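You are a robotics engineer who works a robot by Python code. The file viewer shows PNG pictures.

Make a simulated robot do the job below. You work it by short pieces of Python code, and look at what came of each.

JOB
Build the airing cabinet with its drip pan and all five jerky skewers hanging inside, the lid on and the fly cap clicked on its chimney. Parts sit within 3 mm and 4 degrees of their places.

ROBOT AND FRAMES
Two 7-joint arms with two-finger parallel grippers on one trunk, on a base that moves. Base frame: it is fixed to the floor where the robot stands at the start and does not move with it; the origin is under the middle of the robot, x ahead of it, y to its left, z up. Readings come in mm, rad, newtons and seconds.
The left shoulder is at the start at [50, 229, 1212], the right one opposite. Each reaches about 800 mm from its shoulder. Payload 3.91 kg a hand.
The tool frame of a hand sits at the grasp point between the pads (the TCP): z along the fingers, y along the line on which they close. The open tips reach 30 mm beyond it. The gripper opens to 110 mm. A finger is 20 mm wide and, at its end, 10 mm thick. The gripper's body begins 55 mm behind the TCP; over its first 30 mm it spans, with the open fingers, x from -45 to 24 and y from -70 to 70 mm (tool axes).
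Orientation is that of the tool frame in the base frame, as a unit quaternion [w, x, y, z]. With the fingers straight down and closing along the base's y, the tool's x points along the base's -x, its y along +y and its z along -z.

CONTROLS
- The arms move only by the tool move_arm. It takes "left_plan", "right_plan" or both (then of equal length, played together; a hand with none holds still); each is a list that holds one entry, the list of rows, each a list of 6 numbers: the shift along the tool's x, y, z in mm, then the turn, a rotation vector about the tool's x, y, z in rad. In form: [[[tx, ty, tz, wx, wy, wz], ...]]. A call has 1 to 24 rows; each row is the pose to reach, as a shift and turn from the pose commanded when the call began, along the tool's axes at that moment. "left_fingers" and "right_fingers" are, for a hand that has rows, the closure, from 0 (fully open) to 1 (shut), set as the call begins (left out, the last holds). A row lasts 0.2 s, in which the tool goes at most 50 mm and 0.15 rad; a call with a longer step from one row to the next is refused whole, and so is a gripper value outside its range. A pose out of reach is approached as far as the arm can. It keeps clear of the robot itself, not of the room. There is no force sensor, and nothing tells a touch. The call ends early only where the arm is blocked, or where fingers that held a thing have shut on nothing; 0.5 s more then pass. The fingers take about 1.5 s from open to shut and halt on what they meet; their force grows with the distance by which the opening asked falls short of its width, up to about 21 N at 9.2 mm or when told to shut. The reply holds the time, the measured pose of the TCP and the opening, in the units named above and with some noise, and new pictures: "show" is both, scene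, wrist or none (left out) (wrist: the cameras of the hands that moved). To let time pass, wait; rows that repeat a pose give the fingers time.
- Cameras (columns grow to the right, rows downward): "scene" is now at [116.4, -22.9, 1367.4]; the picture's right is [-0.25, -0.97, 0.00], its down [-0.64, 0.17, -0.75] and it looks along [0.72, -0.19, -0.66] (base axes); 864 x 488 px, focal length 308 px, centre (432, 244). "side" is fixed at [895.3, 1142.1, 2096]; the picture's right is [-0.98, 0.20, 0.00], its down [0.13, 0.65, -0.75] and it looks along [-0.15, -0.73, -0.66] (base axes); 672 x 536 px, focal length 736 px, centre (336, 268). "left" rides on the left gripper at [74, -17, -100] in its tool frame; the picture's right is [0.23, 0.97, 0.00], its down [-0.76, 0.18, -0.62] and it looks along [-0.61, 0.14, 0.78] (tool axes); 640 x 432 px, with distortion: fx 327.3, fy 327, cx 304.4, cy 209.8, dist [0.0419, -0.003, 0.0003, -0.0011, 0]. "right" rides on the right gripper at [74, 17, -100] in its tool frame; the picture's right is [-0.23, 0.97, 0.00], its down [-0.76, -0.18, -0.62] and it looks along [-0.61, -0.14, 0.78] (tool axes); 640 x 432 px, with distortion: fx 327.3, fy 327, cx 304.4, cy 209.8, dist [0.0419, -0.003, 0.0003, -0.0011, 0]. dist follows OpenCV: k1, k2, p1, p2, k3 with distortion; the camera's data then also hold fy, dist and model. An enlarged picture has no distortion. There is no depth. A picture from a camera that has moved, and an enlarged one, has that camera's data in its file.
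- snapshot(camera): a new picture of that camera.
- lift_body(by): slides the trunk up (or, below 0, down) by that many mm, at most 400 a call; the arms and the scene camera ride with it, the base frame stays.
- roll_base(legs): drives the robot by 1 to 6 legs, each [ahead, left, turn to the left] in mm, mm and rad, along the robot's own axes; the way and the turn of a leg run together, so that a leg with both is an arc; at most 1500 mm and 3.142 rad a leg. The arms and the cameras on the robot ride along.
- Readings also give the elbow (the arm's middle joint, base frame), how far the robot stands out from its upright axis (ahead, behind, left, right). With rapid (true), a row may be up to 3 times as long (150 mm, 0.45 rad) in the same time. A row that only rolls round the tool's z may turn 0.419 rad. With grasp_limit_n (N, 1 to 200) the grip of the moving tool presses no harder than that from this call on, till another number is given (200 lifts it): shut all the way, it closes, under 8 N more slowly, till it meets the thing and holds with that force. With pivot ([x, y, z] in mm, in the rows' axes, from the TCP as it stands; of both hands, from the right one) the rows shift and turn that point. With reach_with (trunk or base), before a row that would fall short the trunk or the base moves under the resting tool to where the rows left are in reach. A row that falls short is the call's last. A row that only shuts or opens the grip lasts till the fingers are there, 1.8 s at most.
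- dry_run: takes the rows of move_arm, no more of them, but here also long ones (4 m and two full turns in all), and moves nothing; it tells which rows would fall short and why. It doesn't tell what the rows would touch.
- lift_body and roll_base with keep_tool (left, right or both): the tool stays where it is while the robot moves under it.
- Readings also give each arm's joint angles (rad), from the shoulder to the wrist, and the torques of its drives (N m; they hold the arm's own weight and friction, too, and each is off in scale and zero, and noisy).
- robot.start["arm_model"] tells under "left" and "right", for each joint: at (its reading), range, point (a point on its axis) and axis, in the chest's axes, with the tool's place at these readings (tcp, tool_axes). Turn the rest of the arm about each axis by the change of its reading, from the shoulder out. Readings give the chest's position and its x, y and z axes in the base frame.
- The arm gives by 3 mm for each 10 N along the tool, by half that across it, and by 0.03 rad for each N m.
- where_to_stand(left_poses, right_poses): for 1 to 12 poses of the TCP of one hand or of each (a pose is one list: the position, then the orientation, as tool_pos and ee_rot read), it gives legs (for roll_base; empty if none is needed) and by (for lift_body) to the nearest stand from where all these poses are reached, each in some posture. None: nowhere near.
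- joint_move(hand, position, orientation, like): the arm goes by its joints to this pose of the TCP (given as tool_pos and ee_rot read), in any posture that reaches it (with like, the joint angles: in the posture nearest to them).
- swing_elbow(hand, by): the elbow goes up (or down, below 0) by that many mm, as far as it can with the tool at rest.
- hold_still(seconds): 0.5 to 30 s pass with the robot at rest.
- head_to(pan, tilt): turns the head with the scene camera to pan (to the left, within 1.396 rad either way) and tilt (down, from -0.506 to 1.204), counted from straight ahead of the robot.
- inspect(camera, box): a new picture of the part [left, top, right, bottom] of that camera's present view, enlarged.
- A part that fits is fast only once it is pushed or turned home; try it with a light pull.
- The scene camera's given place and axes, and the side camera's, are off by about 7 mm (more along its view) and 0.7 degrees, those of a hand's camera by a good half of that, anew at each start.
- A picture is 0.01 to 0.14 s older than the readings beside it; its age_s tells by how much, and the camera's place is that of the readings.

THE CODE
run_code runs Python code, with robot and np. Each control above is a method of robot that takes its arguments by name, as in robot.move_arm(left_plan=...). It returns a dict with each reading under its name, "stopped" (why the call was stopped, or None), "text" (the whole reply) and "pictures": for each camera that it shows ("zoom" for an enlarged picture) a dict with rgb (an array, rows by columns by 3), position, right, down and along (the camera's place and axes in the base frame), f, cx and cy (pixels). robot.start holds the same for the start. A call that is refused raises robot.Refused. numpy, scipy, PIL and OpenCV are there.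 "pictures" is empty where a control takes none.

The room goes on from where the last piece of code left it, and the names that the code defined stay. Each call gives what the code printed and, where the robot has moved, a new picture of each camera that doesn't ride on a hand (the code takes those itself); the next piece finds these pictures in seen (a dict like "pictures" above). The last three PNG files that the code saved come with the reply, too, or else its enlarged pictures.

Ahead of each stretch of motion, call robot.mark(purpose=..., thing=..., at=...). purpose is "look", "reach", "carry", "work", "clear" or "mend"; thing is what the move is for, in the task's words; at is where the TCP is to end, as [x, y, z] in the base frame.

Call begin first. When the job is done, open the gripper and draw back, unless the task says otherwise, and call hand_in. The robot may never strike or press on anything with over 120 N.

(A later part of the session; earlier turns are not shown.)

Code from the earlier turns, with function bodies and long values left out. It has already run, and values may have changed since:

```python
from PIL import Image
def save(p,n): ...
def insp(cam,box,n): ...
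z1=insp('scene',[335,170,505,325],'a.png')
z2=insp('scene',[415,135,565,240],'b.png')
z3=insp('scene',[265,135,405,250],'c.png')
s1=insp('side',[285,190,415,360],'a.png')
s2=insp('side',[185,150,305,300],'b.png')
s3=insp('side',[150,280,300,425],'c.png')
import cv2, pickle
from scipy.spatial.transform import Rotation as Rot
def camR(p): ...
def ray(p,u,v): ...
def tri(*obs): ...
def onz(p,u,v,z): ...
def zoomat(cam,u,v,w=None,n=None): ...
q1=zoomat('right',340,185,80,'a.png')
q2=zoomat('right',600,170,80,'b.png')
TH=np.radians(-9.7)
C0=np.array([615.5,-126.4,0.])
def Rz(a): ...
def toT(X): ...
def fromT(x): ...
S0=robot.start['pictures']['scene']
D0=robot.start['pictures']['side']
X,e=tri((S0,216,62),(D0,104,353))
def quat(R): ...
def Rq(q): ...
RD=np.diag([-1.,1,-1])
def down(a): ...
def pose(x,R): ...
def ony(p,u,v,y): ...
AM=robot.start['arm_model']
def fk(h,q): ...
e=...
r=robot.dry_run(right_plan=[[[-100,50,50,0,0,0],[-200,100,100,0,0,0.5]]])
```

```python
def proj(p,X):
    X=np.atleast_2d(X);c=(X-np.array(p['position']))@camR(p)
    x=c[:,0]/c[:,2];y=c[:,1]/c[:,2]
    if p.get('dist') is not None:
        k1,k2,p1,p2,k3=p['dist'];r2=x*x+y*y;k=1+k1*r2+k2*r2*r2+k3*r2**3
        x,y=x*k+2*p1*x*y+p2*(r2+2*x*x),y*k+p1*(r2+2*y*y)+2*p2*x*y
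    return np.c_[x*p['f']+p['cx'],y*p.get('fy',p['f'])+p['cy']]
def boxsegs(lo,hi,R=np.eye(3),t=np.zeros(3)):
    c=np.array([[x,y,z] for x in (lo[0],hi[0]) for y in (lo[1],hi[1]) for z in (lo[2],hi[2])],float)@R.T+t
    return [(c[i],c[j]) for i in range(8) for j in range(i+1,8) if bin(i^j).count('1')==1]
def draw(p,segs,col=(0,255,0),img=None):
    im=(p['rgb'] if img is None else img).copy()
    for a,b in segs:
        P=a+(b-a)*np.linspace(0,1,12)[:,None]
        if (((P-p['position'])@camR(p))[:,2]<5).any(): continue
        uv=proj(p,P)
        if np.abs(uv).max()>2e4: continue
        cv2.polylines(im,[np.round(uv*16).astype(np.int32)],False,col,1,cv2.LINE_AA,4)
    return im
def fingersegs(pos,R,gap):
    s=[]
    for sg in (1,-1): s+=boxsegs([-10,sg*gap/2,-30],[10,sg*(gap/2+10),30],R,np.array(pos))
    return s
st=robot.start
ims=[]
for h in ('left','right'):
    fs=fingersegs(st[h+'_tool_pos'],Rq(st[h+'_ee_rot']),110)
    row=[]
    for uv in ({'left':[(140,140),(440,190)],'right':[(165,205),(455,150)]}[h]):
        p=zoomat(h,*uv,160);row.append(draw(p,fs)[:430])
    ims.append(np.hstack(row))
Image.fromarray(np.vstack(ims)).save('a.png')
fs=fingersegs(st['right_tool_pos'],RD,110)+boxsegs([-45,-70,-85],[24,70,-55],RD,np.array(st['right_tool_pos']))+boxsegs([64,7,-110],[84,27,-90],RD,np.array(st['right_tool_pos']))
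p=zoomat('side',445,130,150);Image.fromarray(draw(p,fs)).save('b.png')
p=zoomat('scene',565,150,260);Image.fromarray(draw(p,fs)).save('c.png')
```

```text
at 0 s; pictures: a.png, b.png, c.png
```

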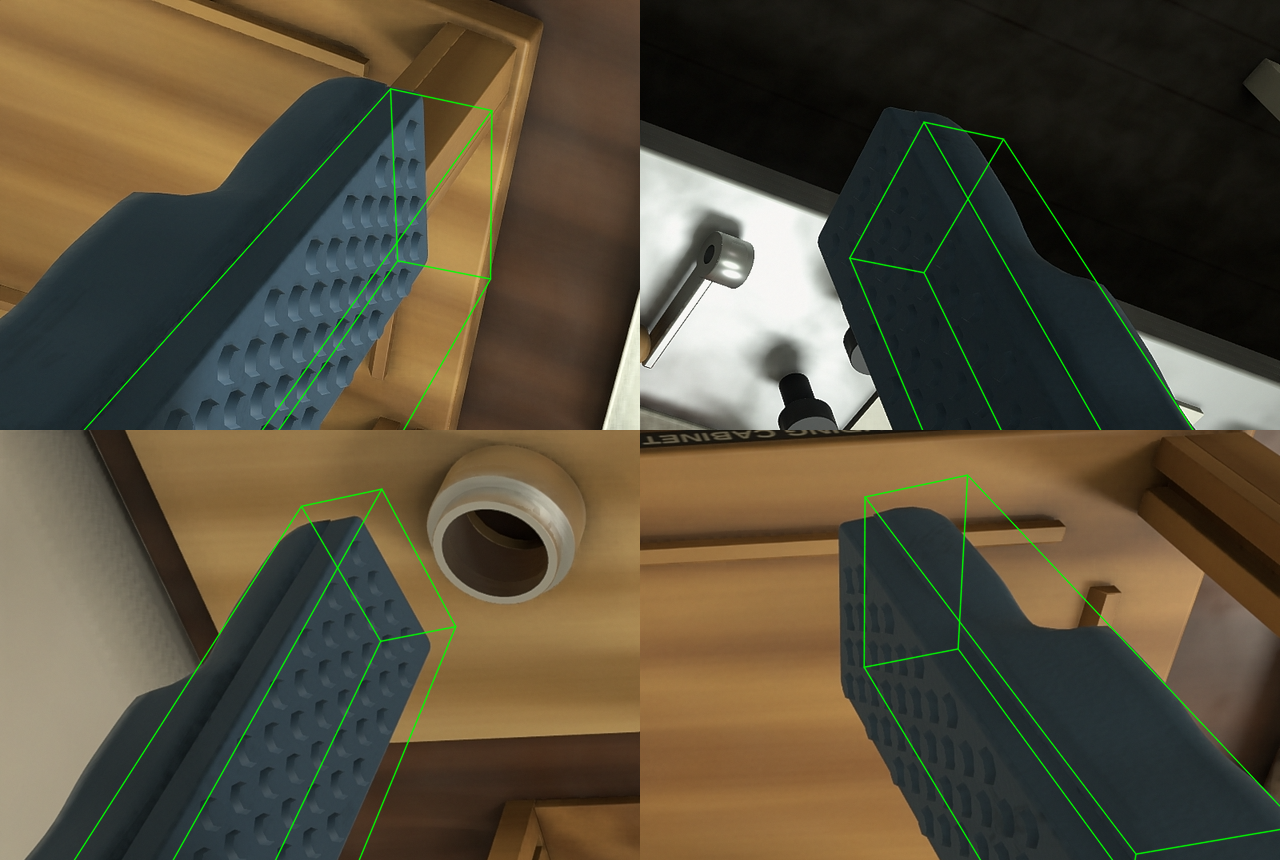

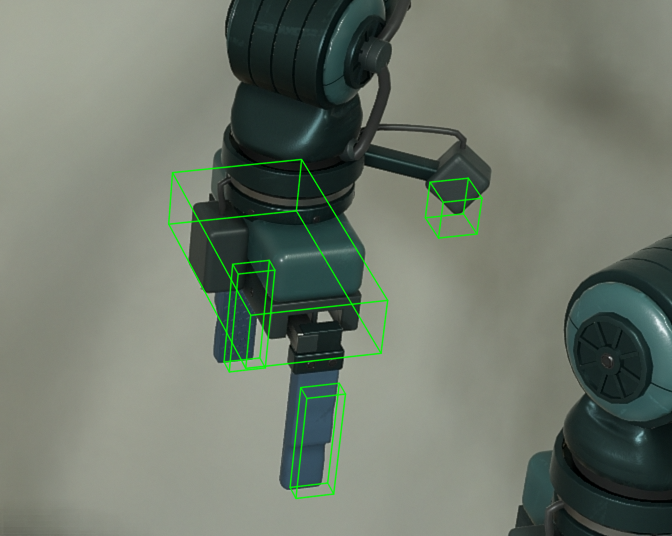

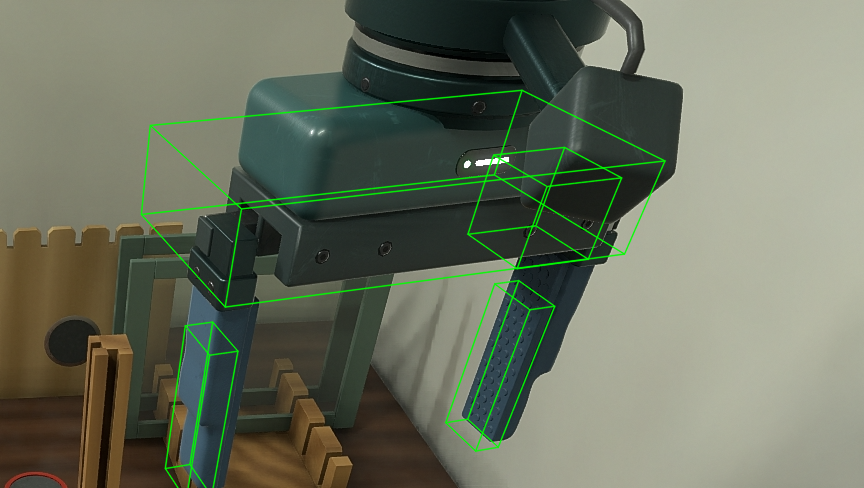

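```python
lib=r'''
import numpy as np, cv2
from scipy.ndimage import map_coordinates, gaussian_filter1d
P={};PR={}
def addp(n,v,s,reset=True):
    v=np.atleast_1d(np.array(v,float));s=np.broadcast_to(np.array(s,float),v.shape).copy()
    if reset or n not in P: P[n]=v.copy()
    PR[n]=(v.copy(),s)
def rv(w): return cv2.Rodrigues(np.array(w,float))[0]
def posem(v):  # table-frame x,y,z, yaw, rx, ry (deg) -> base R,t
    R=Rz(TH+np.radians(v[3]))
    if len(v)>4: R=R@rv(np.radians([v[4],v[5],0]))
    return R,fromT(v[:3])
VIEWS={}
def addview(name,cam,pics,sig=(0.4,0.4,0.4,0.05,0.05,0.05)):
    pos=np.mean([p['position'] for p in pics],0)
    R=Rot.from_matrix(np.array([camR(p) for p in pics])).mean().as_matrix()
    VIEWS[name]=dict(cam=cam,pics=pics,pos=pos,R=R)
    addp('v_'+name,np.zeros(6),sig)
def vpose(name,Q=None):
    Q=P if Q is None else Q
    V=VIEWS[name];m=Q['m_'+V['cam']];e=Q['v_'+name]
    R=rv(np.radians(e[3:]))@V['R']@rv(np.radians(m[3:]))
    return R,V['pos']+V['R']@m[:3]+e[:3]
def cpic(name,i=0):
    R,t=vpose(name);p=dict(VIEWS[name]['pics'][i]);p.update(position=t,right=R[:,0],down=R[:,1],along=R[:,2]);return p
def corr(p,cam):
    m=P['m_'+cam];R0=camR(p);R=R0@rv(np.radians(m[3:]));q=dict(p)
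    q.update(position=np.array(p['position'])+R0@m[:3],right=R[:,0],down=R[:,1],along=R[:,2]);return q
OBJ={}   # name -> func(Q) -> (R,t,boxes(n,2,3),extra segs(m,2,3) or None)
_E=[(i,j) for i in range(8) for j in range(i+1,8) if bin(i^j).count('1')==1]
_B=np.array([[(i>>2)&1,(i>>1)&1,i&1] for i in range(8)])
def osegs(name,Q=None):
    R,t,bx,ex=OBJ[name](P if Q is None else Q)
    out=[]
    if len(bx):
        bx=np.sort(np.array(bx,float),1)
        c=np.where(_B[None],bx[:,None,1],bx[:,None,0])
        out.append(c[:,np.array(_E)].reshape(-1,2,3))
    if ex is not None: out.append(np.array(ex,float))
    return np.concatenate(out)@R.T+t
def visible(X,o,occ,shr=0.25):
    vis=np.ones(len(X),bool)
    for n in occ:
        R,t,bx,_=OBJ[n](P)
        if not len(bx): continue
        bx=np.sort(np.array(bx,float),1)
        x=(X-t)@R;d=(o-t)@R-x;d[np.abs(d)<1e-9]=1e-9
        for lo,hi in bx:
            t1=(lo+shr-x)/d;t2=(hi-shr-x)/d
            a=np.minimum(t1,t2).max(1);b=np.maximum(t1,t2).min(1)
            vis&=~((a<b)&(b>0)&(a<1))
    return vis
def samples(p,name,occ,step=3.):
    S=osegs(name);idx=[];ts=[]
    for k,(a,b) in enumerate(S):
        n=int(np.clip(np.linalg.norm(b-a)/step,1,60));idx+=[k]*n;ts+=list((np.arange(n)+.5)/n)
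    idx=np.array(idx);ts=np.array(ts);D=S[idx,1]-S[idx,0];X=S[idx,0]+D*ts[:,None]
    uv=proj(p,X);H,W=p['rgb'].shape[:2]
    ok=(((X-p['position'])@camR(p))[:,2]>20)&(uv[:,0]>4)&(uv[:,0]<W-4)&(uv[:,1]>4)&(uv[:,1]<H-4)
    ok[ok]=visible(X[ok],p['position'],occ)
    return idx[ok],ts[ok],X[ok],D[ok],uv[ok]
def overlay(p,names,occ=None,step=1.5,col=(0,255,0),gain=1.0):
    im=np.clip(p['rgb']*gain,0,255).astype(np.uint8)
    for n in names:
        S=osegs(n);X=np.concatenate([a+(b-a)*np.linspace(0,1,int(np.linalg.norm(b-a)/step)+2)[:,None] for a,b in S])
        X=X[((X-p['position'])@camR(p))[:,2]>20]
        X=X[visible(X,p['position'],names if occ is None else occ)]
        if not len(X): continue
        uv=np.floor(proj(p,X)).astype(int);H,W=im.shape[:2]
        uv=uv[(uv[:,0]>=0)&(uv[:,0]<W)&(uv[:,1]>=0)&(uv[:,1]<H)]
        im[uv[:,1],uv[:,0]]=col
    return im
EO={};PO=[]
def measure(view,name,occ,rng_mm=2.0,thr=2.0,pics=None,step=3.,norobot=True):
    out=[]
    for i in (range(len(VIEWS[view]['pics'])) if pics is None else pics):
        p=cpic(view,i)
        idx,ts,X,D,uv=samples(p,name,occ,step)
        if not len(idx): continue
        tg=proj(p,X+D/np.linalg.norm(D,axis=1)[:,None]*0.5)-uv;tg/=np.linalg.norm(tg,axis=1)[:,None]+1e-9;nr=np.c_[-tg[:,1],tg[:,0]]
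        dep=((X-p['position'])@camR(p))[:,2];r=np.maximum(rng_mm*p['f']/dep,1.5);M=int(r.max())+4
        s=np.arange(-M,M+.01,.5);a=np.arange(-3,3.1,1.5)
        G=uv[:,None,None]+nr[:,None,None]*s[None,:,None,None]+tg[:,None,None]*a[None,None,:,None]-0.5
        im=p['rgb'].astype(np.float32)
        pr=np.stack([map_coordinates(im[...,c],[G[...,1],G[...,0]],order=1,mode='nearest').mean(2) for c in range(3)],-1)
        g=np.linalg.norm(gaussian_filter1d(pr,2.0,axis=1,order=1),axis=2)*2
        mk=VIEWS[view].get('mask')
        for k in range(len(idx)):
            gk=g[k];pk=np.where((gk[1:-1]>gk[:-2])&(gk[1:-1]>=gk[2:])&(np.abs(s[1:-1])<=r[k])&(gk[1:-1]>thr))[0]+1
            if not len(pk): continue
            j=pk[np.argmax(gk[pk]*np.exp(-0.5*(s[pk]/r[k])**2))]
            if norobot:
                cc=pr[k,[max(j-7,0),min(j+7,len(s)-1)]]
                if (cc[:,2]>cc[:,0]+3).any(): continue
            d=s[j]+.25*(gk[j-1]-gk[j+1])/(gk[j-1]-2*gk[j]+gk[j+1])
            m=uv[k]+nr[k]*d
            out.append([idx[k],ts[k],(m[0]-p['cx'])/p['f'],(m[1]-p['cy'])/p['f'],nr[k,0],nr[k,1],np.hypot(0.7/p['f'],0.2/dep[k]),dep[k]])
    if out: EO[(view,name)]=np.array(out)
    else: EO.pop((view,name),None)
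    return len(out)
def addpt(view,i,uv,func,sig=2.):
    p=VIEWS[view]['pics'][i]
    PO.append((view,func,np.array([(uv[0]-p['cx'])/p['f'],(uv[1]-p['cy'])/p['f']]),sig/p['f']))
def eres(key,Q,cs=None,cv=None):
    v,n=key;E=EO[key]
    S=cs[n] if cs else osegs(n,Q);R,t=cv[v] if cv else vpose(v,Q)
    i=E[:,0].astype(int);X=S[i,0]+(S[i,1]-S[i,0])*E[:,1:2];c=(X-t)@R
    return ((c[:,:2]/c[:,2:]-E[:,2:4])*E[:,4:6]).sum(1)
def solve(free,keys=None,pts=None,it=6,verbose=False):
    keys=[k for k in (EO if keys is None else keys) if k in EO];pts=PO if pts is None else pts
    act=[(n,j) for n in free for j in range(len(P[n])) if PR[n][1][j]>0]
    x=np.array([P[n][j] for n,j in act]);x0=np.array([PR[n][0][j] for n,j in act]);s0=np.array([PR[n][1][j] for n,j in act])
    def f(x):
        Q=dict(P)
        for n in free: Q[n]=P[n].copy()
        for (n,j),a in zip(act,x): Q[n][j]=a
        cs={n:osegs(n,Q) for n in {k[1] for k in keys}};cv={v:vpose(v,Q) for v in {k[0] for k in keys}|{p[0] for p in pts}}
        r=[eres(k,Q,cs,cv)/EO[k][:,6] for k in keys]
        for v,fn,m,sg in pts:
            R,t=cv[v];c=(fn(Q)-t)@R;r.append((c[:2]/c[2]-m)/sg)
        return np.concatenate(r)
    ne=sum(len(EO[k]) for k in keys)
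    for _ in range(it):
        r=f(x);J=np.array([(f(x+1e-3*np.eye(len(x))[j])-r)/1e-3 for j in range(len(x))]).T
        w=np.ones(len(r))
        if ne:
            sc=max(1.2,1.5*np.median(np.abs(r[:ne])));w[:ne]=0.15/(1+(r[:ne]/sc)**2)**2
        A=J.T@(J*w[:,None])+np.diag(1/s0**2)
        x=x-np.linalg.solve(A,J.T@(w*r)+(x-x0)/s0**2)
    for (n,j),a in zip(act,x): P[n][j]=a
    sd=np.sqrt(np.diag(np.linalg.inv(A)))
    if verbose:
        for n in free: print(n,P[n],'+-',np.array([s for (m,j),s in zip(act,sd) if m==n]))
        for k in keys: print(k,len(EO[k]),'med mm %.2f'%np.median(np.abs(eres(k,P)*EO[k][:,7])),end='; ')
        if len(pts): print('\npt res',f(x)[ne:])
        print()
def tile(ims,n,cols=2):
    H=max(i.shape[0] for i in ims);W=max(i.shape[1] for i in ims);rows=(len(ims)+cols-1)//cols
    o=np.zeros((H*rows,W*cols,3),np.uint8)
    for k,i in enumerate(ims): o[k//cols*H:k//cols*H+i.shape[0],k%cols*W:k%cols*W+i.shape[1]]=i
    Image.fromarray(o).save(n)
'''
exec(lib)
for c in ('scene','side'): addp('m_'+c,np.zeros(6),[5,5,8,.5,.5,.5])
for c in ('left','right'): addp('m_'+c,np.zeros(6),[3,3,4,.3,.3,.3])
addp('cab',[0,0,820,0],[20,20,20,2])
addp('cabd',[111.5,132,194,115,135,22],[3,3,3,3,3,3])
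addp('grv',[9.1,16.9,19,26],[.3,.3,.3,.3])
def cabf(Q):
    R,t=posem(Q['cab']);pu,pv,H,bu,bv,bh=Q['cabd'];g0,g1,gb,pw=Q['grv'];bx=[[[-bu,-bv,0],[bu,bv,bh]]]
    for a in (-1,1):
        for b in (-1,1):
            for (u0,u1,v0,v1) in [(0,gb,0,gb),(0,g0,gb,pw),(gb,pw,0,g0),(g1,pw,g1,pw)]:
                bx.append([[a*(pu-u0),b*(pv-v0),bh],[a*(pu-u1),b*(pv-v1),H]])
    return R,t,bx,None
OBJ['cab']=cabf
def cabpt(fn):
    def g(Q):
        R,t=posem(Q['cab']);return R@np.array(fn(*Q['cabd']),float)+t
    return g
def post(a,b,du=0,dv=0): return cabpt(lambda pu,pv,H,bu,bv,bh:[a*(pu-du),b*(pv-dv),H])
def basec(a,b,top): return cabpt(lambda pu,pv,H,bu,bv,bh:[a*bu,b*bv,bh*top])
fl=[zoomat('left',140,140,160),zoomat('left',440,190,160)];fr=[zoomat('right',165,205,160),zoomat('right',455,150,160)]
addview('S0','scene',[z1,zoomat('scene',565,150,260),zoomat('scene',385,215),zoomat('scene',470,215),zoomat('scene',385,285),zoomat('scene',470,285)])
addview('D0','side',[s1,zoomat('side',445,130,150),zoomat('side',350,245),zoomat('side',350,308),zoomat('side',505,225)],sig=(0,)*6)
addview('R0','right',fr+[q1,q2,zoomat('right',345,140,160),zoomat('right',560,140,160),zoomat('right',370,235,160)])
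addview('L0','left',fl+[zoomat('left',80,60,160),zoomat('left',140,200,160)])
for uv,fn in [((193,250),post(-1,1)),((674,221),post(-1,-1)),((231,39),post(1,1)),((598,23),post(1,-1)),((241,469),basec(-1,1,0)),((235,449),basec(-1,1,1)),((645,420),basec(-1,-1,1))]: addpt('S0',0,uv,fn)
for uv,fn in [((493,293),post(-1,1)),((462,63),post(-1,-1)),((169,299),post(1,1)),((174,67),post(1,-1)),((483,488),basec(-1,1,0)),((485,466),basec(-1,1,1)),((172,473),basec(1,1,1))]: addpt('D0',0,uv,fn)
addpt('R0',2,(205,170),post(-1,-1));addpt('R0',2,(425,342),post(-1,-1,26,26));addpt('R0',3,(582,166),post(-1,1));addpt('R0',3,(225,374),post(-1,1,26,26))
TP={'left':np.array([381.3,167.8,1245.2]),'right':np.array([391.0,-231.7,1165.5])}
def tip(h,x,y): return lambda Q:TP[h]+RD@np.array([x,y,30.])
addpt('L0',0,(424,96),tip('left',10,-55),4);addpt('L0',0,(428,262),tip('left',-10,-55),4);addpt('L0',1,(245,106),tip('left',10,55),4);addpt('L0',1,(177,243),tip('left',-10,55),4)
addpt('R0',0,(360,85),tip('right',10,-55),4);addpt('R0',0,(432,215),tip('right',-10,-55),4);addpt('R0',1,(199,92),tip('right',10,55),4);addpt('R0',1,(201,260),tip('right',-10,55),4)
addpt('S0',1,(461,416),tip('right',-10,-55),4)
solve(['cab','cabd','m_scene','m_side','m_left','m_right','v_S0','v_R0','v_L0'],verbose=True)
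tile([overlay(cpic('S0',0),['cab']),overlay(cpic('D0',0),['cab']),overlay(cpic('R0',4),['cab']),overlay(cpic('L0',0),['cab'])],'a.png')
fs=fingersegs(TP['right'],RD,110)+fingersegs(TP['left'],RD,110)
tile([draw(cpic('D0',1),fs),draw(cpic('D0',4),fs),draw(cpic('S0',1),fs)],'b.png')
```

```text
cab [ -3.62   6.65 818.88  -0.11] +- [1.55 0.94 2.49 0.19]
cabd [111.12 131.79 193.48 115.26 135.2   22.59] +- [0.74 0.51 1.57 0.85 0.86 1.53]
m_scene [-5.37  3.02  0.05  0.02 -0.02  0.06] +- [2.86 2.46 2.26 0.25 0.26 0.19]
m_side [ 1.07  2.22 -7.01 -0.17  0.12 -0.07] +- [4.51 4.47 6.5  0.15 0.16 0.22]
m_left [ 4.55  0.76  2.56 -0.08  0.06  0.24] +- [0.94 0.87 0.7  0.29 0.28 0.19]
m_right [ 1.89 -2.52  0.26  0.08  0.04  0.03] +- [0.88 0.8  0.7  0.25 0.26 0.16]
v_S0 [-0.    0.04 -0.01  0.   -0.   -0.  ] +- [0.4  0.4  0.4  0.05 0.05 0.05]
v_R0 [-0.02  0.04 -0.03  0.    0.   -0.  ] +- [0.4  0.4  0.4  0.05 0.05 0.05]
v_L0 [ 0.01  0.08 -0.01  0.01 -0.   -0.  ] +- [0.4  0.4  0.4  0.05 0.05 0.05]

pt res [-0.7   0.23 -0.19  0.6   0.21  0.04  0.53 -0.22  0.04  0.03  0.31 -0.17 -0.07 -0.36  0.03  0.42 -0.26 -0.66  0.35  0.22 -0.2  -0.49  0.21 -0.05  0.08  0.56
 -0.19  0.04 -0.13  0.17  0.28 -0.09  0.8  -0.31 -1.04  0.31  0.17 -1.17  0.37  0.82  0.37 -0.09 -0.77  0.65 -0.29 -0.82  0.6   0.66  0.05 -0.05 -0.12  0.
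 -0.2  -0.21]
at 0 s; pictures: a.png, b.png
```

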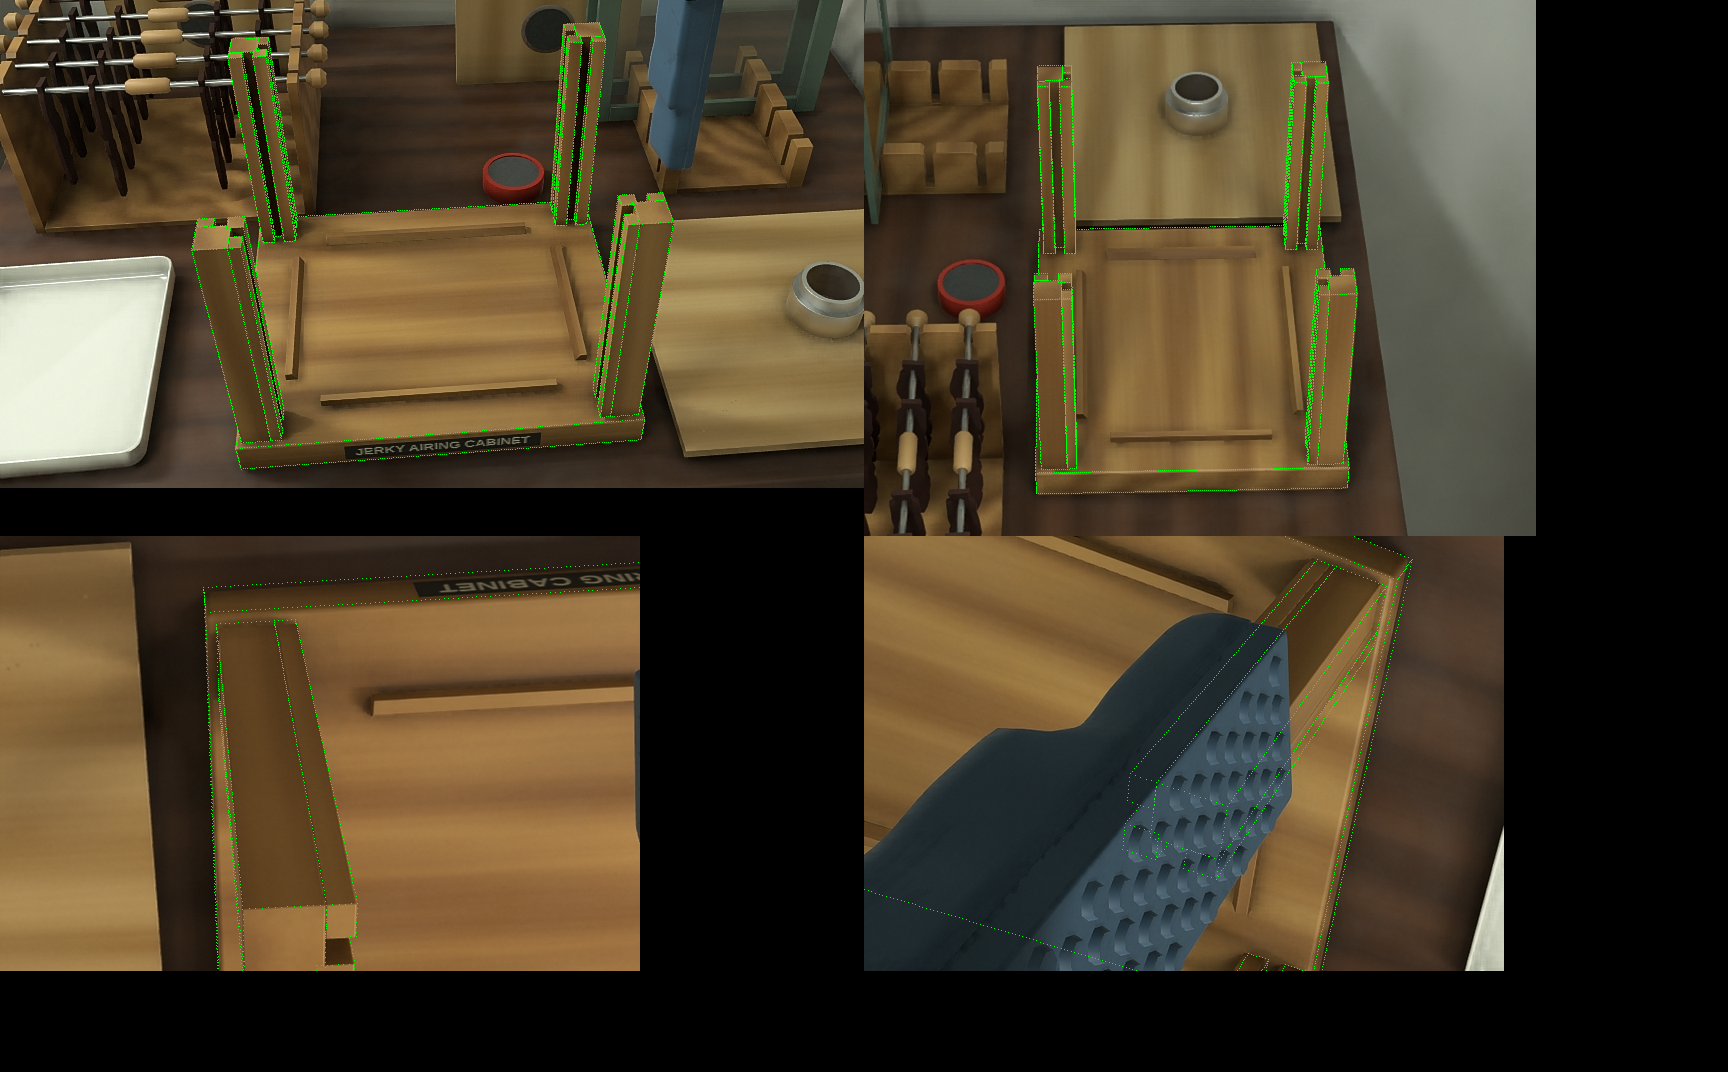

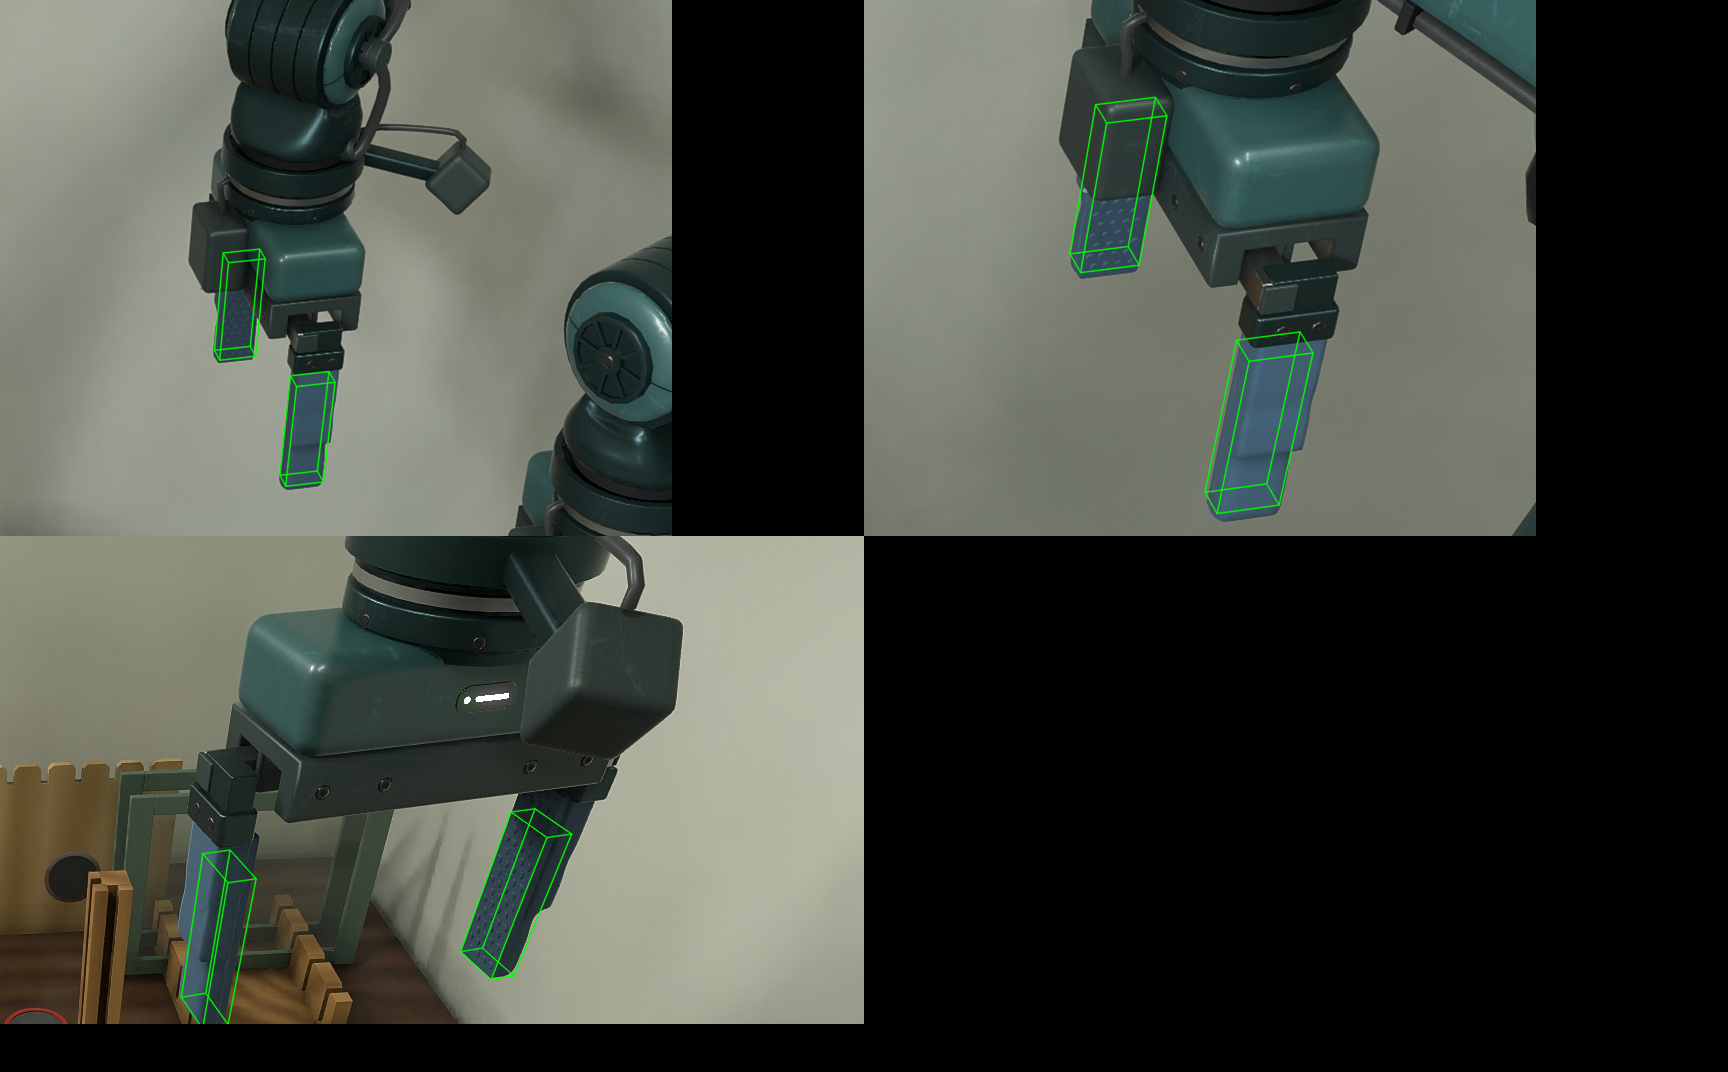

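```python
addpt('D0',1,(215,363),tip('right',-10,-55),2);addpt('D0',1,(256,359),tip('right',10,-55),2)
addpt('D0',4,(211,279),tip('left',-10,-55),2);addpt('D0',4,(273,272),tip('left',10,-55),2)
CAL=['cab','cabd','grv','m_scene','m_side','m_left','m_right']
solve(CAL+['v_S0','v_R0','v_L0'])
for rg in (2,1.2):
    for v in ('S0','D0','R0','L0'): measure(v,'cab',['cab'],rg)
    solve(CAL+['v_S0','v_R0','v_L0'],verbose=rg<2)
def more(view,*a,**k):
    p=zoomat(VIEWS[view]['cam'],*a,**k);VIEWS[view]['pics'].append(p);return len(VIEWS[view]['pics'])-1
iS_pan=more('S0',297,287);iD_pan=more('D0',358,390);iL_pan=more('L0',265,168,170)
iS_lid=more('S0',555,275,160);iD_lid=more('D0',350,230);iR_lid=more('R0',200,160,240)
print(iS_pan,iD_pan,iL_pan,iS_lid,iD_lid,iR_lid)
save(cpic('S0',iS_pan),'a.png');save(cpic('D0',iD_pan),'b.png');save(cpic('L0',iL_pan),'c.png')
print([p['position'] for p in VIEWS['L0']['pics']])
```

```text
cab [ -5.24   5.58 820.1    0.04] +- [0.37 0.31 0.59 0.07]
cabd [111.06 131.11 192.62 115.02 135.04  21.64] +- [0.12 0.13 0.25 0.13 0.15 0.13]
grv [ 9.21 16.69 19.16 25.9 ] +- [0.04 0.04 0.04 0.04]
m_scene [-5.13  4.57  1.79  0.13  0.05 -0.05] +- [0.58 0.57 0.58 0.06 0.07 0.07]
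m_side [ 5.29 -0.26 -1.76 -0.19  0.02 -0.18] +- [1.57 0.91 1.81 0.03 0.05 0.05]
m_left [4.51 1.24 2.12 0.08 0.11 0.21] +- [0.49 0.5  0.59 0.07 0.08 0.07]
m_right [ 2.53 -1.82 -0.06  0.36 -0.18 -0.07] +- [0.46 0.45 0.53 0.05 0.07 0.07]
v_S0 [-0.01  0.04 -0.02 -0.   -0.   -0.  ] +- [0.4  0.4  0.4  0.05 0.05 0.05]
v_R0 [-0.01  0.05 -0.02 -0.    0.01 -0.  ] +- [0.4  0.4  0.4  0.05 0.05 0.05]
v_L0 [ 0.01  0.08 -0.    0.01  0.   -0.  ] +- [0.4  0.4  0.4  0.05 0.05 0.05]
('S0', 'cab') 4946 med mm 0.11; ('D0', 'cab') 5159 med mm 0.17; ('R0', 'cab') 2115 med mm 0.16; ('L0', 'cab') 868 med mm 0.08; 
pt res [-0.44  0.3   0.2   0.74  0.19 -0.15  0.33 -0.21 -0.49  0.44 -0.09  0.59  0.28  0.26  0.43  0.92  0.12  0.01  0.41  0.7  -0.17  0.16  0.46  0.5   0.31  1.52
 -0.05  0.98 -0.89  0.49  0.29  0.63  1.92 -1.24 -0.76  0.52  0.59 -1.11  0.67  0.77 -0.21  0.   -1.25  0.68  0.17 -0.76  0.92  0.71 -0.41  0.32 -0.43  0.37
 -0.21 -0.6   1.98 -0.29 -0.52 -0.24  1.69  0.09  0.09 -0.12]

6 5 4 7 6 7
[array([ 308.2,  149.2, 1345.7]), array([ 308.2,  149.2, 1345.7]), array([ 308.2,  149.2, 1345.7]), array([ 308.2,  149.2, 1345.7]), array([ 308.2,  149.2, 1345.7])]
at 0 s; pictures: a.png, b.png, c.png
```

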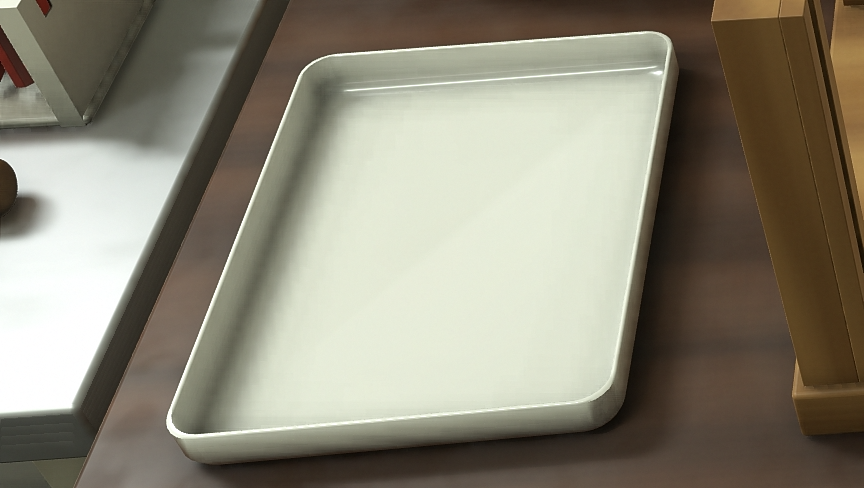

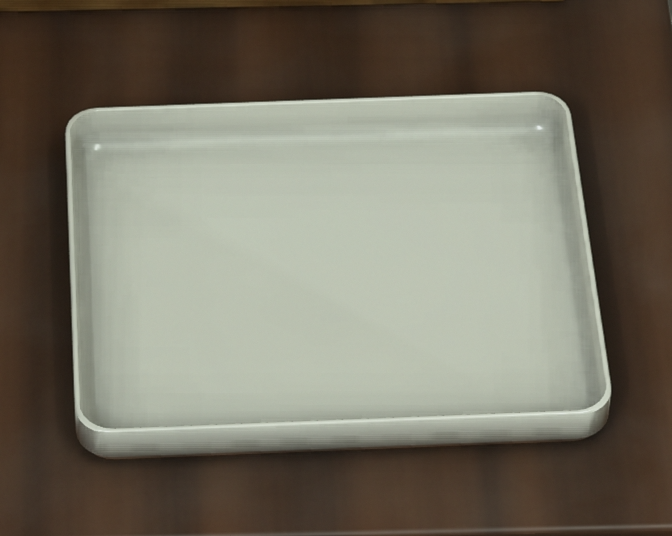

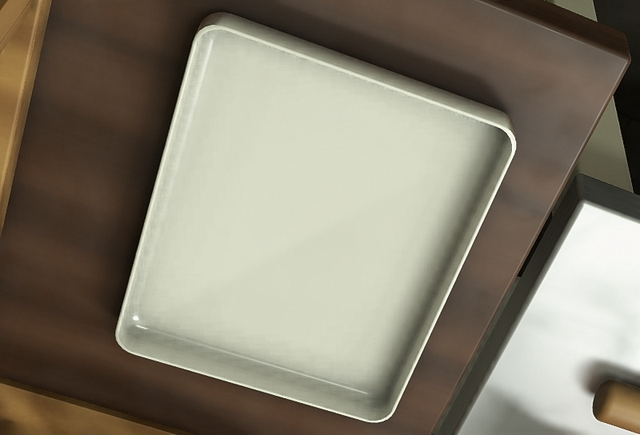

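```python
save(cpic('S0',iS_lid),'a.png');save(cpic('D0',iD_lid),'b.png');save(cpic('R0',iR_lid),'c.png')
```

```text
at 0 s; pictures: a.png, b.png, c.png
```

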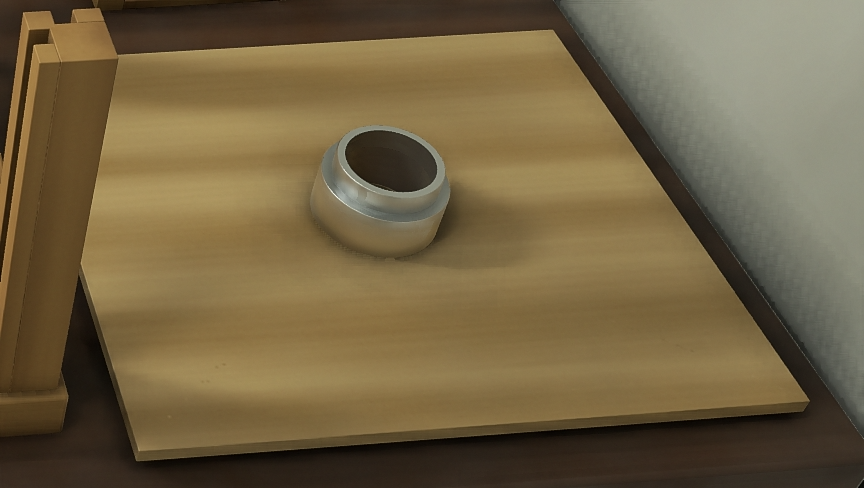

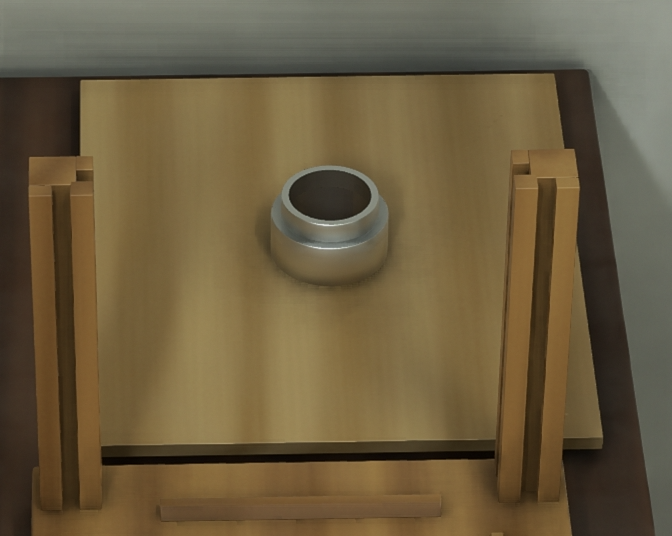

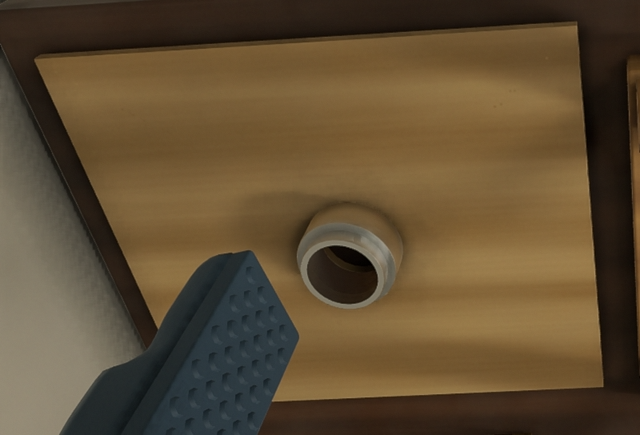

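```python
def T3(*o):
    X,e=tri(*o);return toT(X),e
a,b,c=cpic('S0',iS_lid),cpic('D0',iD_lid),cpic('R0',iR_lid)
print('lid FL',T3((a,138,451),(b,603,437),(c,577,26)))
print('lid FR',T3((a,809,402),(b,554,73),(c,34,59)))
print('lid BR',T3((a,553,30),(b,80,81)))
print('lid FL bot',T3((a,137,461),(b,602,449)))
print('chim',T3((a,391,161),(b,330,195),(c,342,274)))
print('lid BL',toT(onz(c,604,387,831)))
a,b,c=cpic('S0',iS_pan),cpic('D0',iD_pan),cpic('L0',iL_pan)
for z in (835,840,845):
    print(z,[toT(onz(a,*uv,z))[:2] for uv in [(400,420),(500,41),(644,220),(240,230)]],[toT(onz(b,*uv,z))[:2] for uv in [(590,240),(70,270),(320,99),(340,422)]])
a,b=corr(z1,'scene'),corr(s1,'side')
print('rail front L',T3((a,321,397),(b,431,409)),'R',T3((a,556,379),(b,417,266)))
print('rail left F',T3((a,297,373),(b,408,430)),'B',T3((a,304,257),(b,247,432)))
print('rail right F',T3((a,576,355),(b,391,250)),'B',T3((a,553,246),(b,243,253)))
a,b=corr(z2,'scene'),corr(s2,'side')
print('pR tl',T3((a,141,54),(b,183,335)),'tr',T3((a,431,43),(b,209,170)),'bl',toT(onz(a,145,289,820)))
print('s1 tl',T3((a,357,96),(b,326,212)),'s2 tl',T3((a,344,63),(b,262,212)),'s1 bl',T3((a,352,342),(b,348,396)),'s1 br',toT(onz(a,671,326,824)))
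print('s1 tr',toT(onz(b,342,34,1000)),'s2 tr',toT(onz(b,284,35,1000)),'s2 bl',toT(onz(b,287,396,824)))
print('cap',T3((a,227,415),(b,452,462)))
a,b=corr(z3,'scene'),corr(s3,'side')
print('pL tl',T3((a,321,44),(b,111,266)),'tr',T3((a,593,34),(b,155,35)),'bl',toT(onz(b,153,459,820)))
for k,(m,l,r) in enumerate([(((410,264),(520,197)),((177,275),(512,375)),((637,252),(527,40))),(((419,230),(455,197)),((195,240),(442,376)),((638,219),(466,41))),(((428,198),(390,198)),((212,207),(372,377)),((640,188),(405,42))),(((437,168),(324,199)),((228,177),(303,379)),((642,159),(343,43))),(((445,141),(259,200)),((243,149),(233,381)),((643,132),(282,44)))]):
    print('sk',k,*[T3((a,*x[0]),(b,*x[1])) for x in (m,l,r)])
print('rack FL top',T3((a,188,279),(b,550,345)),'BL top',T3((a,266,122),(b,199,352)),'BR',T3((a,622,109),(b,245,52)))
```

```text
lid FL (array([-140.35, -152.83,  832.88]), [0.2, 0.1, 0.1])
lid FR (array([-140.12, -422.8 ,  832.4 ]), [0.3, 0.3, 0.3])
lid BR (array([  90.21, -423.47,  831.67]), [0.2, 0.2])
lid FL bot (array([-140.25, -153.44,  825.66]), [0.2, 0.2])
chim (array([ -25.43, -288.22,  864.31]), [0.2, 0.2, 0.5])
lid BL [  90.86 -152.39  831.  ]
835 [array([-112.53,  274.84]), array([ 79.04, 280.82]), array([-27.55, 205.34]), array([-19.32, 356.58])] [array([-115.96,  272.23]), array([ 74.92, 281.38]), array([-20.05, 201.74]), array([-20.08, 351.77])]
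840 [array([-116.3 ,  272.46]), array([ 73.46, 278.38]), array([-32.13, 203.62]), array([-23.98, 353.42])] [array([-115.27,  276.29]), array([ 74.85, 285.41]), array([-19.74, 206.08]), array([-19.78, 355.52])]
845 [array([-120.08,  270.08]), array([ 67.87, 275.94]), array([-36.71, 201.89]), array([-28.63, 350.27])] [array([-114.59,  280.36]), array([ 74.78, 289.44]), array([-19.44, 210.43]), array([-19.47, 359.27])]
rail front L (array([-84.74,  84.89, 847.36]), [1.1, 1.1]) R (array([-84.44, -74.75, 848.05]), [0.4, 0.4])
rail left F (array([-64.58, 103.24, 847.03]), [1.4, 1.4]) B (array([ 54.62, 102.73, 846.72]), [0.7, 0.7])
rail right F (array([-64.85, -92.14, 849.53]), [0.9, 0.9]) B (array([ 54.15, -94.79, 845.69]), [1.5, 1.5])
pR tl (array([332.02, -38.55, 988.32]), [0.5, 0.5]) tr (array([ 333.1 , -220.27,  988.52]), [0.1, 0.1]) bl [330.35 -40.02 820.  ]
s1 tl (array([ 245.14, -155.95,  997.96]), [0.3, 0.3]) s2 tl (array([ 289.12, -156.65,  998.07]), [0.4, 0.4]) s1 bl (array([ 245.18, -166.81,  824.08]), [2.9, 2.9]) s1 br [ 249.27 -383.72  824.  ]
s1 tr [ 247.83 -374.26 1000.  ] s2 tr [ 291.21 -373.92 1000.  ] s2 bl [ 288.59 -163.82  824.  ]
cap (array([164.1 , -76.21, 835.83]), [0.0, 0.0])
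pL tl (array([371.16, 300.23, 988.31]), [0.2, 0.2]) tr (array([372.02, 117.51, 988.12]), [0.1, 0.1]) bl [372.53 299.64 820.  ]
sk 0 (array([154.68, 215.85, 947.11]), [0.4, 0.4]) (array([154.56, 347.14, 946.88]), [0.2, 0.2]) (array([154.93,  85.05, 947.93]), [0.3, 0.3])
sk 1 (array([191.86, 216.  , 947.72]), [0.8, 0.8]) (array([192.25, 347.26, 947.1 ]), [0.3, 0.3]) (array([192.15,  85.43, 948.11]), [0.5, 0.5])
sk 2 (array([229.24, 216.11, 947.99]), [0.8, 0.8]) (array([229.97, 347.3 , 947.42]), [0.4, 0.4]) (array([229.47,  85.3 , 948.12]), [0.4, 0.4])
sk 3 (array([267.2 , 215.97, 948.01]), [0.8, 0.8]) (array([267.27, 347.41, 947.25]), [0.2, 0.2]) (array([267.36,  85.08, 947.93]), [0.4, 0.4])
sk 4 (array([304.44, 215.93, 947.85]), [1.0, 1.0]) (array([304.99, 347.56, 946.94]), [0.1, 0.1]) (array([304.5 ,  85.34, 948.12]), [0.5, 0.5])
rack FL top (array([134.53, 333.14, 955.68]), [0.7, 0.7]) BL top (array([323.68, 334.59, 956.21]), [0.1, 0.1]) BR (array([324.68,  99.36, 955.34]), [0.4, 0.4])
at 0 s; pictures: none, as the robot has not moved
```

```python
def circ(r,z,n=36,c=(0,0)):
    a=np.linspace(0,2*np.pi,n+1);p=np.c_[c[0]+r*np.cos(a),c[1]+r*np.sin(a),np.full(n+1,z)];return [[p[i],p[i+1]] for i in range(n)]
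def poset(Q,n):   # z relative to table top
    v=Q[n].copy();v[2]+=Q['cab'][2];return posem(v)
addp('pand',[95,75,19],[2,2,3])
def mkpan(n):
    def f(Q):
        R,t=poset(Q,n);a,b,h=Q['pand'];r=14
        return R,t,[],[[[s*a,-b+r,h],[s*a,b-r,h]] for s in (1,-1)]+[[[-a+r,s*b,h],[a-r,s*b,h]] for s in (1,-1)]
    OBJ[n]=f
addp('pan0',[-20.2,279,0,-1.8],[5,5,0,3]);mkpan('pan0')
addp('lidd',[115,135,6,12,44,17.5,14],[2,2,2,2,3,2,2])
def mklid(n):
    def f(Q):
        R,t=poset(Q,n);a,b,z0,z1,zc,ro,ri=Q['lidd']
        return R,t,[[[-a,-b,z0],[a,b,z1]]],circ(ro,zc)+circ(ri,zc)
    OBJ[n]=f
addp('lid0',[-25.2,-288,0,0],[5,5,0,3]);mklid('lid0')
addp('pnd',[3,91.2,170],[.5,2,3])
def mkpanel(n):
    def f(Q):
        R,t=poset(Q,n);a,b,h=Q['pnd'];return R,t,[[[-a,-b,0],[a,b,h]]],None
    OBJ[n]=f
addp('pR0',[335.5,-129.4,0,0.3],[5,5,0,3]);mkpanel('pR0')
addp('pL0',[374.6,208.9,0,0.3],[5,5,0,3]);mkpanel('pL0')
addp('scd',[3,111.2,170,16],[.5,2,3,3])
def mkscreen(n):
    def f(Q):
        R,t=poset(Q,n);a,b,h,w=Q['scd'];return R,t,[[[-a,-b,0],[a,-b+w,h]],[[-a,b-w,0],[a,b,h]],[[-a,-b+w,0],[a,b-w,w]],[[-a,-b+w,h-w],[a,b-w,h]]],None
    OBJ[n]=f
addp('sA0',[248.3,-267.5,8,0,0,0],[5,5,3,3,0,1]);mkscreen('sA0')
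addp('sB0',[292.2,-268,8,0,0,0],[5,5,3,3,0,1]);mkscreen('sB0')
addp('raild',[76,96,4,6,80,60],[2,2,1,2,3,3])
def railf(Q):
    R,t=posem(Q['cab']);a,b,w,h,lv,lu=Q['raild'];z=Q['cabd'][5]
    return R,t,[[[s*a,-lv,z],[s*(a+w),lv,z+h]] for s in (1,-1)]+[[[-lu,s*b,z],[lu,s*(b+w),z+h]] for s in (1,-1)],None
OBJ['rail']=railf
addp('rack',[229.5,216.3,0,0],[3,3,0,2]);addp('rackd',[95,113,119,137],[2,3,3,3])
def rackf(Q):
    R,t=poset(Q,'rack');a,b0,b1,h=Q['rackd'];return R,t,[[[-a,s*b0,0],[a,s*b1,h]] for s in (1,-1)],None
OBJ['rack']=rackf
iS_R=more('S0',490,185);iS_L=more('S0',335,180);iS_L2=more('S0',335,215)
iD_R=more('D0',235,200);iD_R2=more('D0',240,258);iD_L=more('D0',205,325);iD_L2=more('D0',205,380);iD_L3=more('D0',250,325);iD_L4=more('D0',250,380)
ALL0=['cab','rail','pan0','lid0','pR0','pL0','sA0','sB0','rack']
FREE0=CAL+['v_S0','v_R0','v_L0','raild','pand','lidd','pnd','scd','rackd']+ALL0[2:]
for rg in (3,2,1.2):
    for v in ('S0','D0','R0','L0'):
        for n in ALL0:
            if v in('R0','L0') and n not in ('cab','rail','pan0','lid0'): continue
            measure(v,n,ALL0,rg if n!='cab' else 1.2,step=5)
    solve(FREE0,verbose=rg<2,it=3)
tile([overlay(cpic('S0',iS_R),ALL0),overlay(cpic('S0',iS_L),ALL0),overlay(cpic('D0',iD_R2),ALL0,gain=1.5),overlay(cpic('D0',iD_L2),ALL0,gain=1.5)],'a.png')
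tile([overlay(cpic('S0',0),ALL0),overlay(cpic('S0',iS_pan),ALL0),overlay(cpic('S0',iS_lid),ALL0),overlay(cpic('D0',3),ALL0,gain=1.5)],'b.png')
```

```text
cab [ -5.27   5.46 820.11   0.05] +- [0.35 0.29 0.54 0.06]
cabd [111.03 131.06 192.58 114.97 134.98  21.9 ] +- [0.11 0.12 0.22 0.12 0.14 0.11]
grv [ 9.21 16.69 19.16 25.91] +- [0.04 0.05 0.04 0.04]
m_scene [-4.77  5.29  2.16  0.19  0.03 -0.06] +- [0.57 0.53 0.56 0.05 0.07 0.06]
m_side [ 5.85  0.25 -0.85 -0.17  0.01 -0.18] +- [1.49 0.69 1.6  0.02 0.05 0.04]
m_left [4.58 1.22 2.08 0.07 0.08 0.21] +- [0.48 0.49 0.58 0.07 0.08 0.07]
m_right [ 2.6  -1.8  -0.19  0.35 -0.21 -0.07] +- [0.46 0.45 0.53 0.05 0.06 0.07]
v_S0 [-0.01  0.03 -0.03 -0.   -0.    0.  ] +- [0.4  0.4  0.4  0.05 0.05 0.05]
v_R0 [-0.02  0.05 -0.02 -0.    0.01 -0.  ] +- [0.4  0.4  0.4  0.05 0.05 0.05]
v_L0 [ 0.01  0.09 -0.    0.    0.   -0.  ] +- [0.4  0.4  0.4  0.05 0.05 0.05]
raild [76.79 96.75  3.21  6.85 80.   59.72] +- [0.1  0.11 0.07 0.09 0.24 0.2 ]
pand [95.17 75.43 18.96] +- [0.17 0.15 0.22]
lidd [115.07 135.01   5.96  12.48  44.72  18.89  13.31] +- [0.13 0.15 0.16 0.15 0.18 0.08 0.33]
pnd [  3.01  91.29 168.83] +- [0.05 0.13 0.21]
scd [  2.97 110.15 170.85  15.38] +- [0.06 0.16 0.28 0.14]
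rackd [ 95.03 113.32 117.99 137.63] +- [0.13 0.16 0.13 0.21]
pan0 [-20.28 278.56   0.    -0.66] +- [0.5  0.42 0.14]
lid0 [ -25.18 -287.96    0.      0.07] +- [0.45 0.39 0.07]
pR0 [ 335.69 -129.63    0.      0.22] +- [0.67 0.63 0.08]
pL0 [374.92 209.22   0.    -0.06] +- [0.73 0.71 0.08]
sA0 [ 247.4  -266.09    7.21    0.16    0.      0.22] +- [0.64 0.6  0.2  0.08 0.06]
sB0 [ 291.45 -268.37    7.37   -0.04    0.     -0.03] +- [0.68 0.63 0.23 0.09 0.07]
rack [229.29 216.55   0.     0.13] +- [0.61 0.56 0.07]
('S0', 'cab') 4224 med mm 0.10; ('D0', 'cab') 3923 med mm 0.17; ('R0', 'cab') 1371 med mm 0.17; ('L0', 'cab') 645 med mm 0.07; ('S0', 'rail') 857 med mm 0.19; ('S0', 'pan0') 216 med mm 0.52; ('S0', 'lid0') 545 med mm 0.06; ('S0', 'pR0') 429 med mm 0.27; ('S0', 'pL0') 217 med mm 0.22; ('S0', 'sA0') 600 med mm 0.21; ('S0', 'sB0') 492 med mm 0.31; ('S0', 'rack') 602 med mm 0.13; ('D0', 'rail') 841 med mm 0.15; ('D0', 'pan0') 81 med mm 0.43; ('D0', 'lid0') 646 med mm 0.06; ('D0', 'pR0') 316 med mm 0.08; ('D0', 'pL0') 256 med mm 0.08; ('D0', 'sA0') 541 med mm 0.34; ('D0', 'sB0') 373 med mm 0.31; ('D0', 'rack') 532 med mm 0.25; ('R0', 'rail') 182 med mm 0.19; ('R0', 'pan0') 21 med mm 0.59; ('R0', 'lid0') 580 med mm 0.11; ('L0', 'rail') 143 med mm 0.16; ('L0', 'pan0') 117 med mm 0.46; 
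pt res [-0.49  0.16  0.21  0.61  0.2  -0.13  0.34 -0.19 -0.52  0.48 -0.15  0.49  0.34  0.17  0.42  0.9   0.09  0.03  0.38  0.72 -0.21  0.22  0.49  0.53  0.34  1.42
 -0.04  0.92 -0.98  0.45  0.21  0.54  1.41 -1.41 -1.25  0.36  0.61 -1.08  0.71  0.78 -0.24 -0.01 -1.27  0.67  0.31 -0.8   1.05  0.64 -0.5   0.32 -0.5   0.34
 -0.23 -0.8   2.   -0.31 -0.5  -0.27  1.75 -0.03  0.17 -0.24]
at 0 s; pictures: a.png, b.png
```

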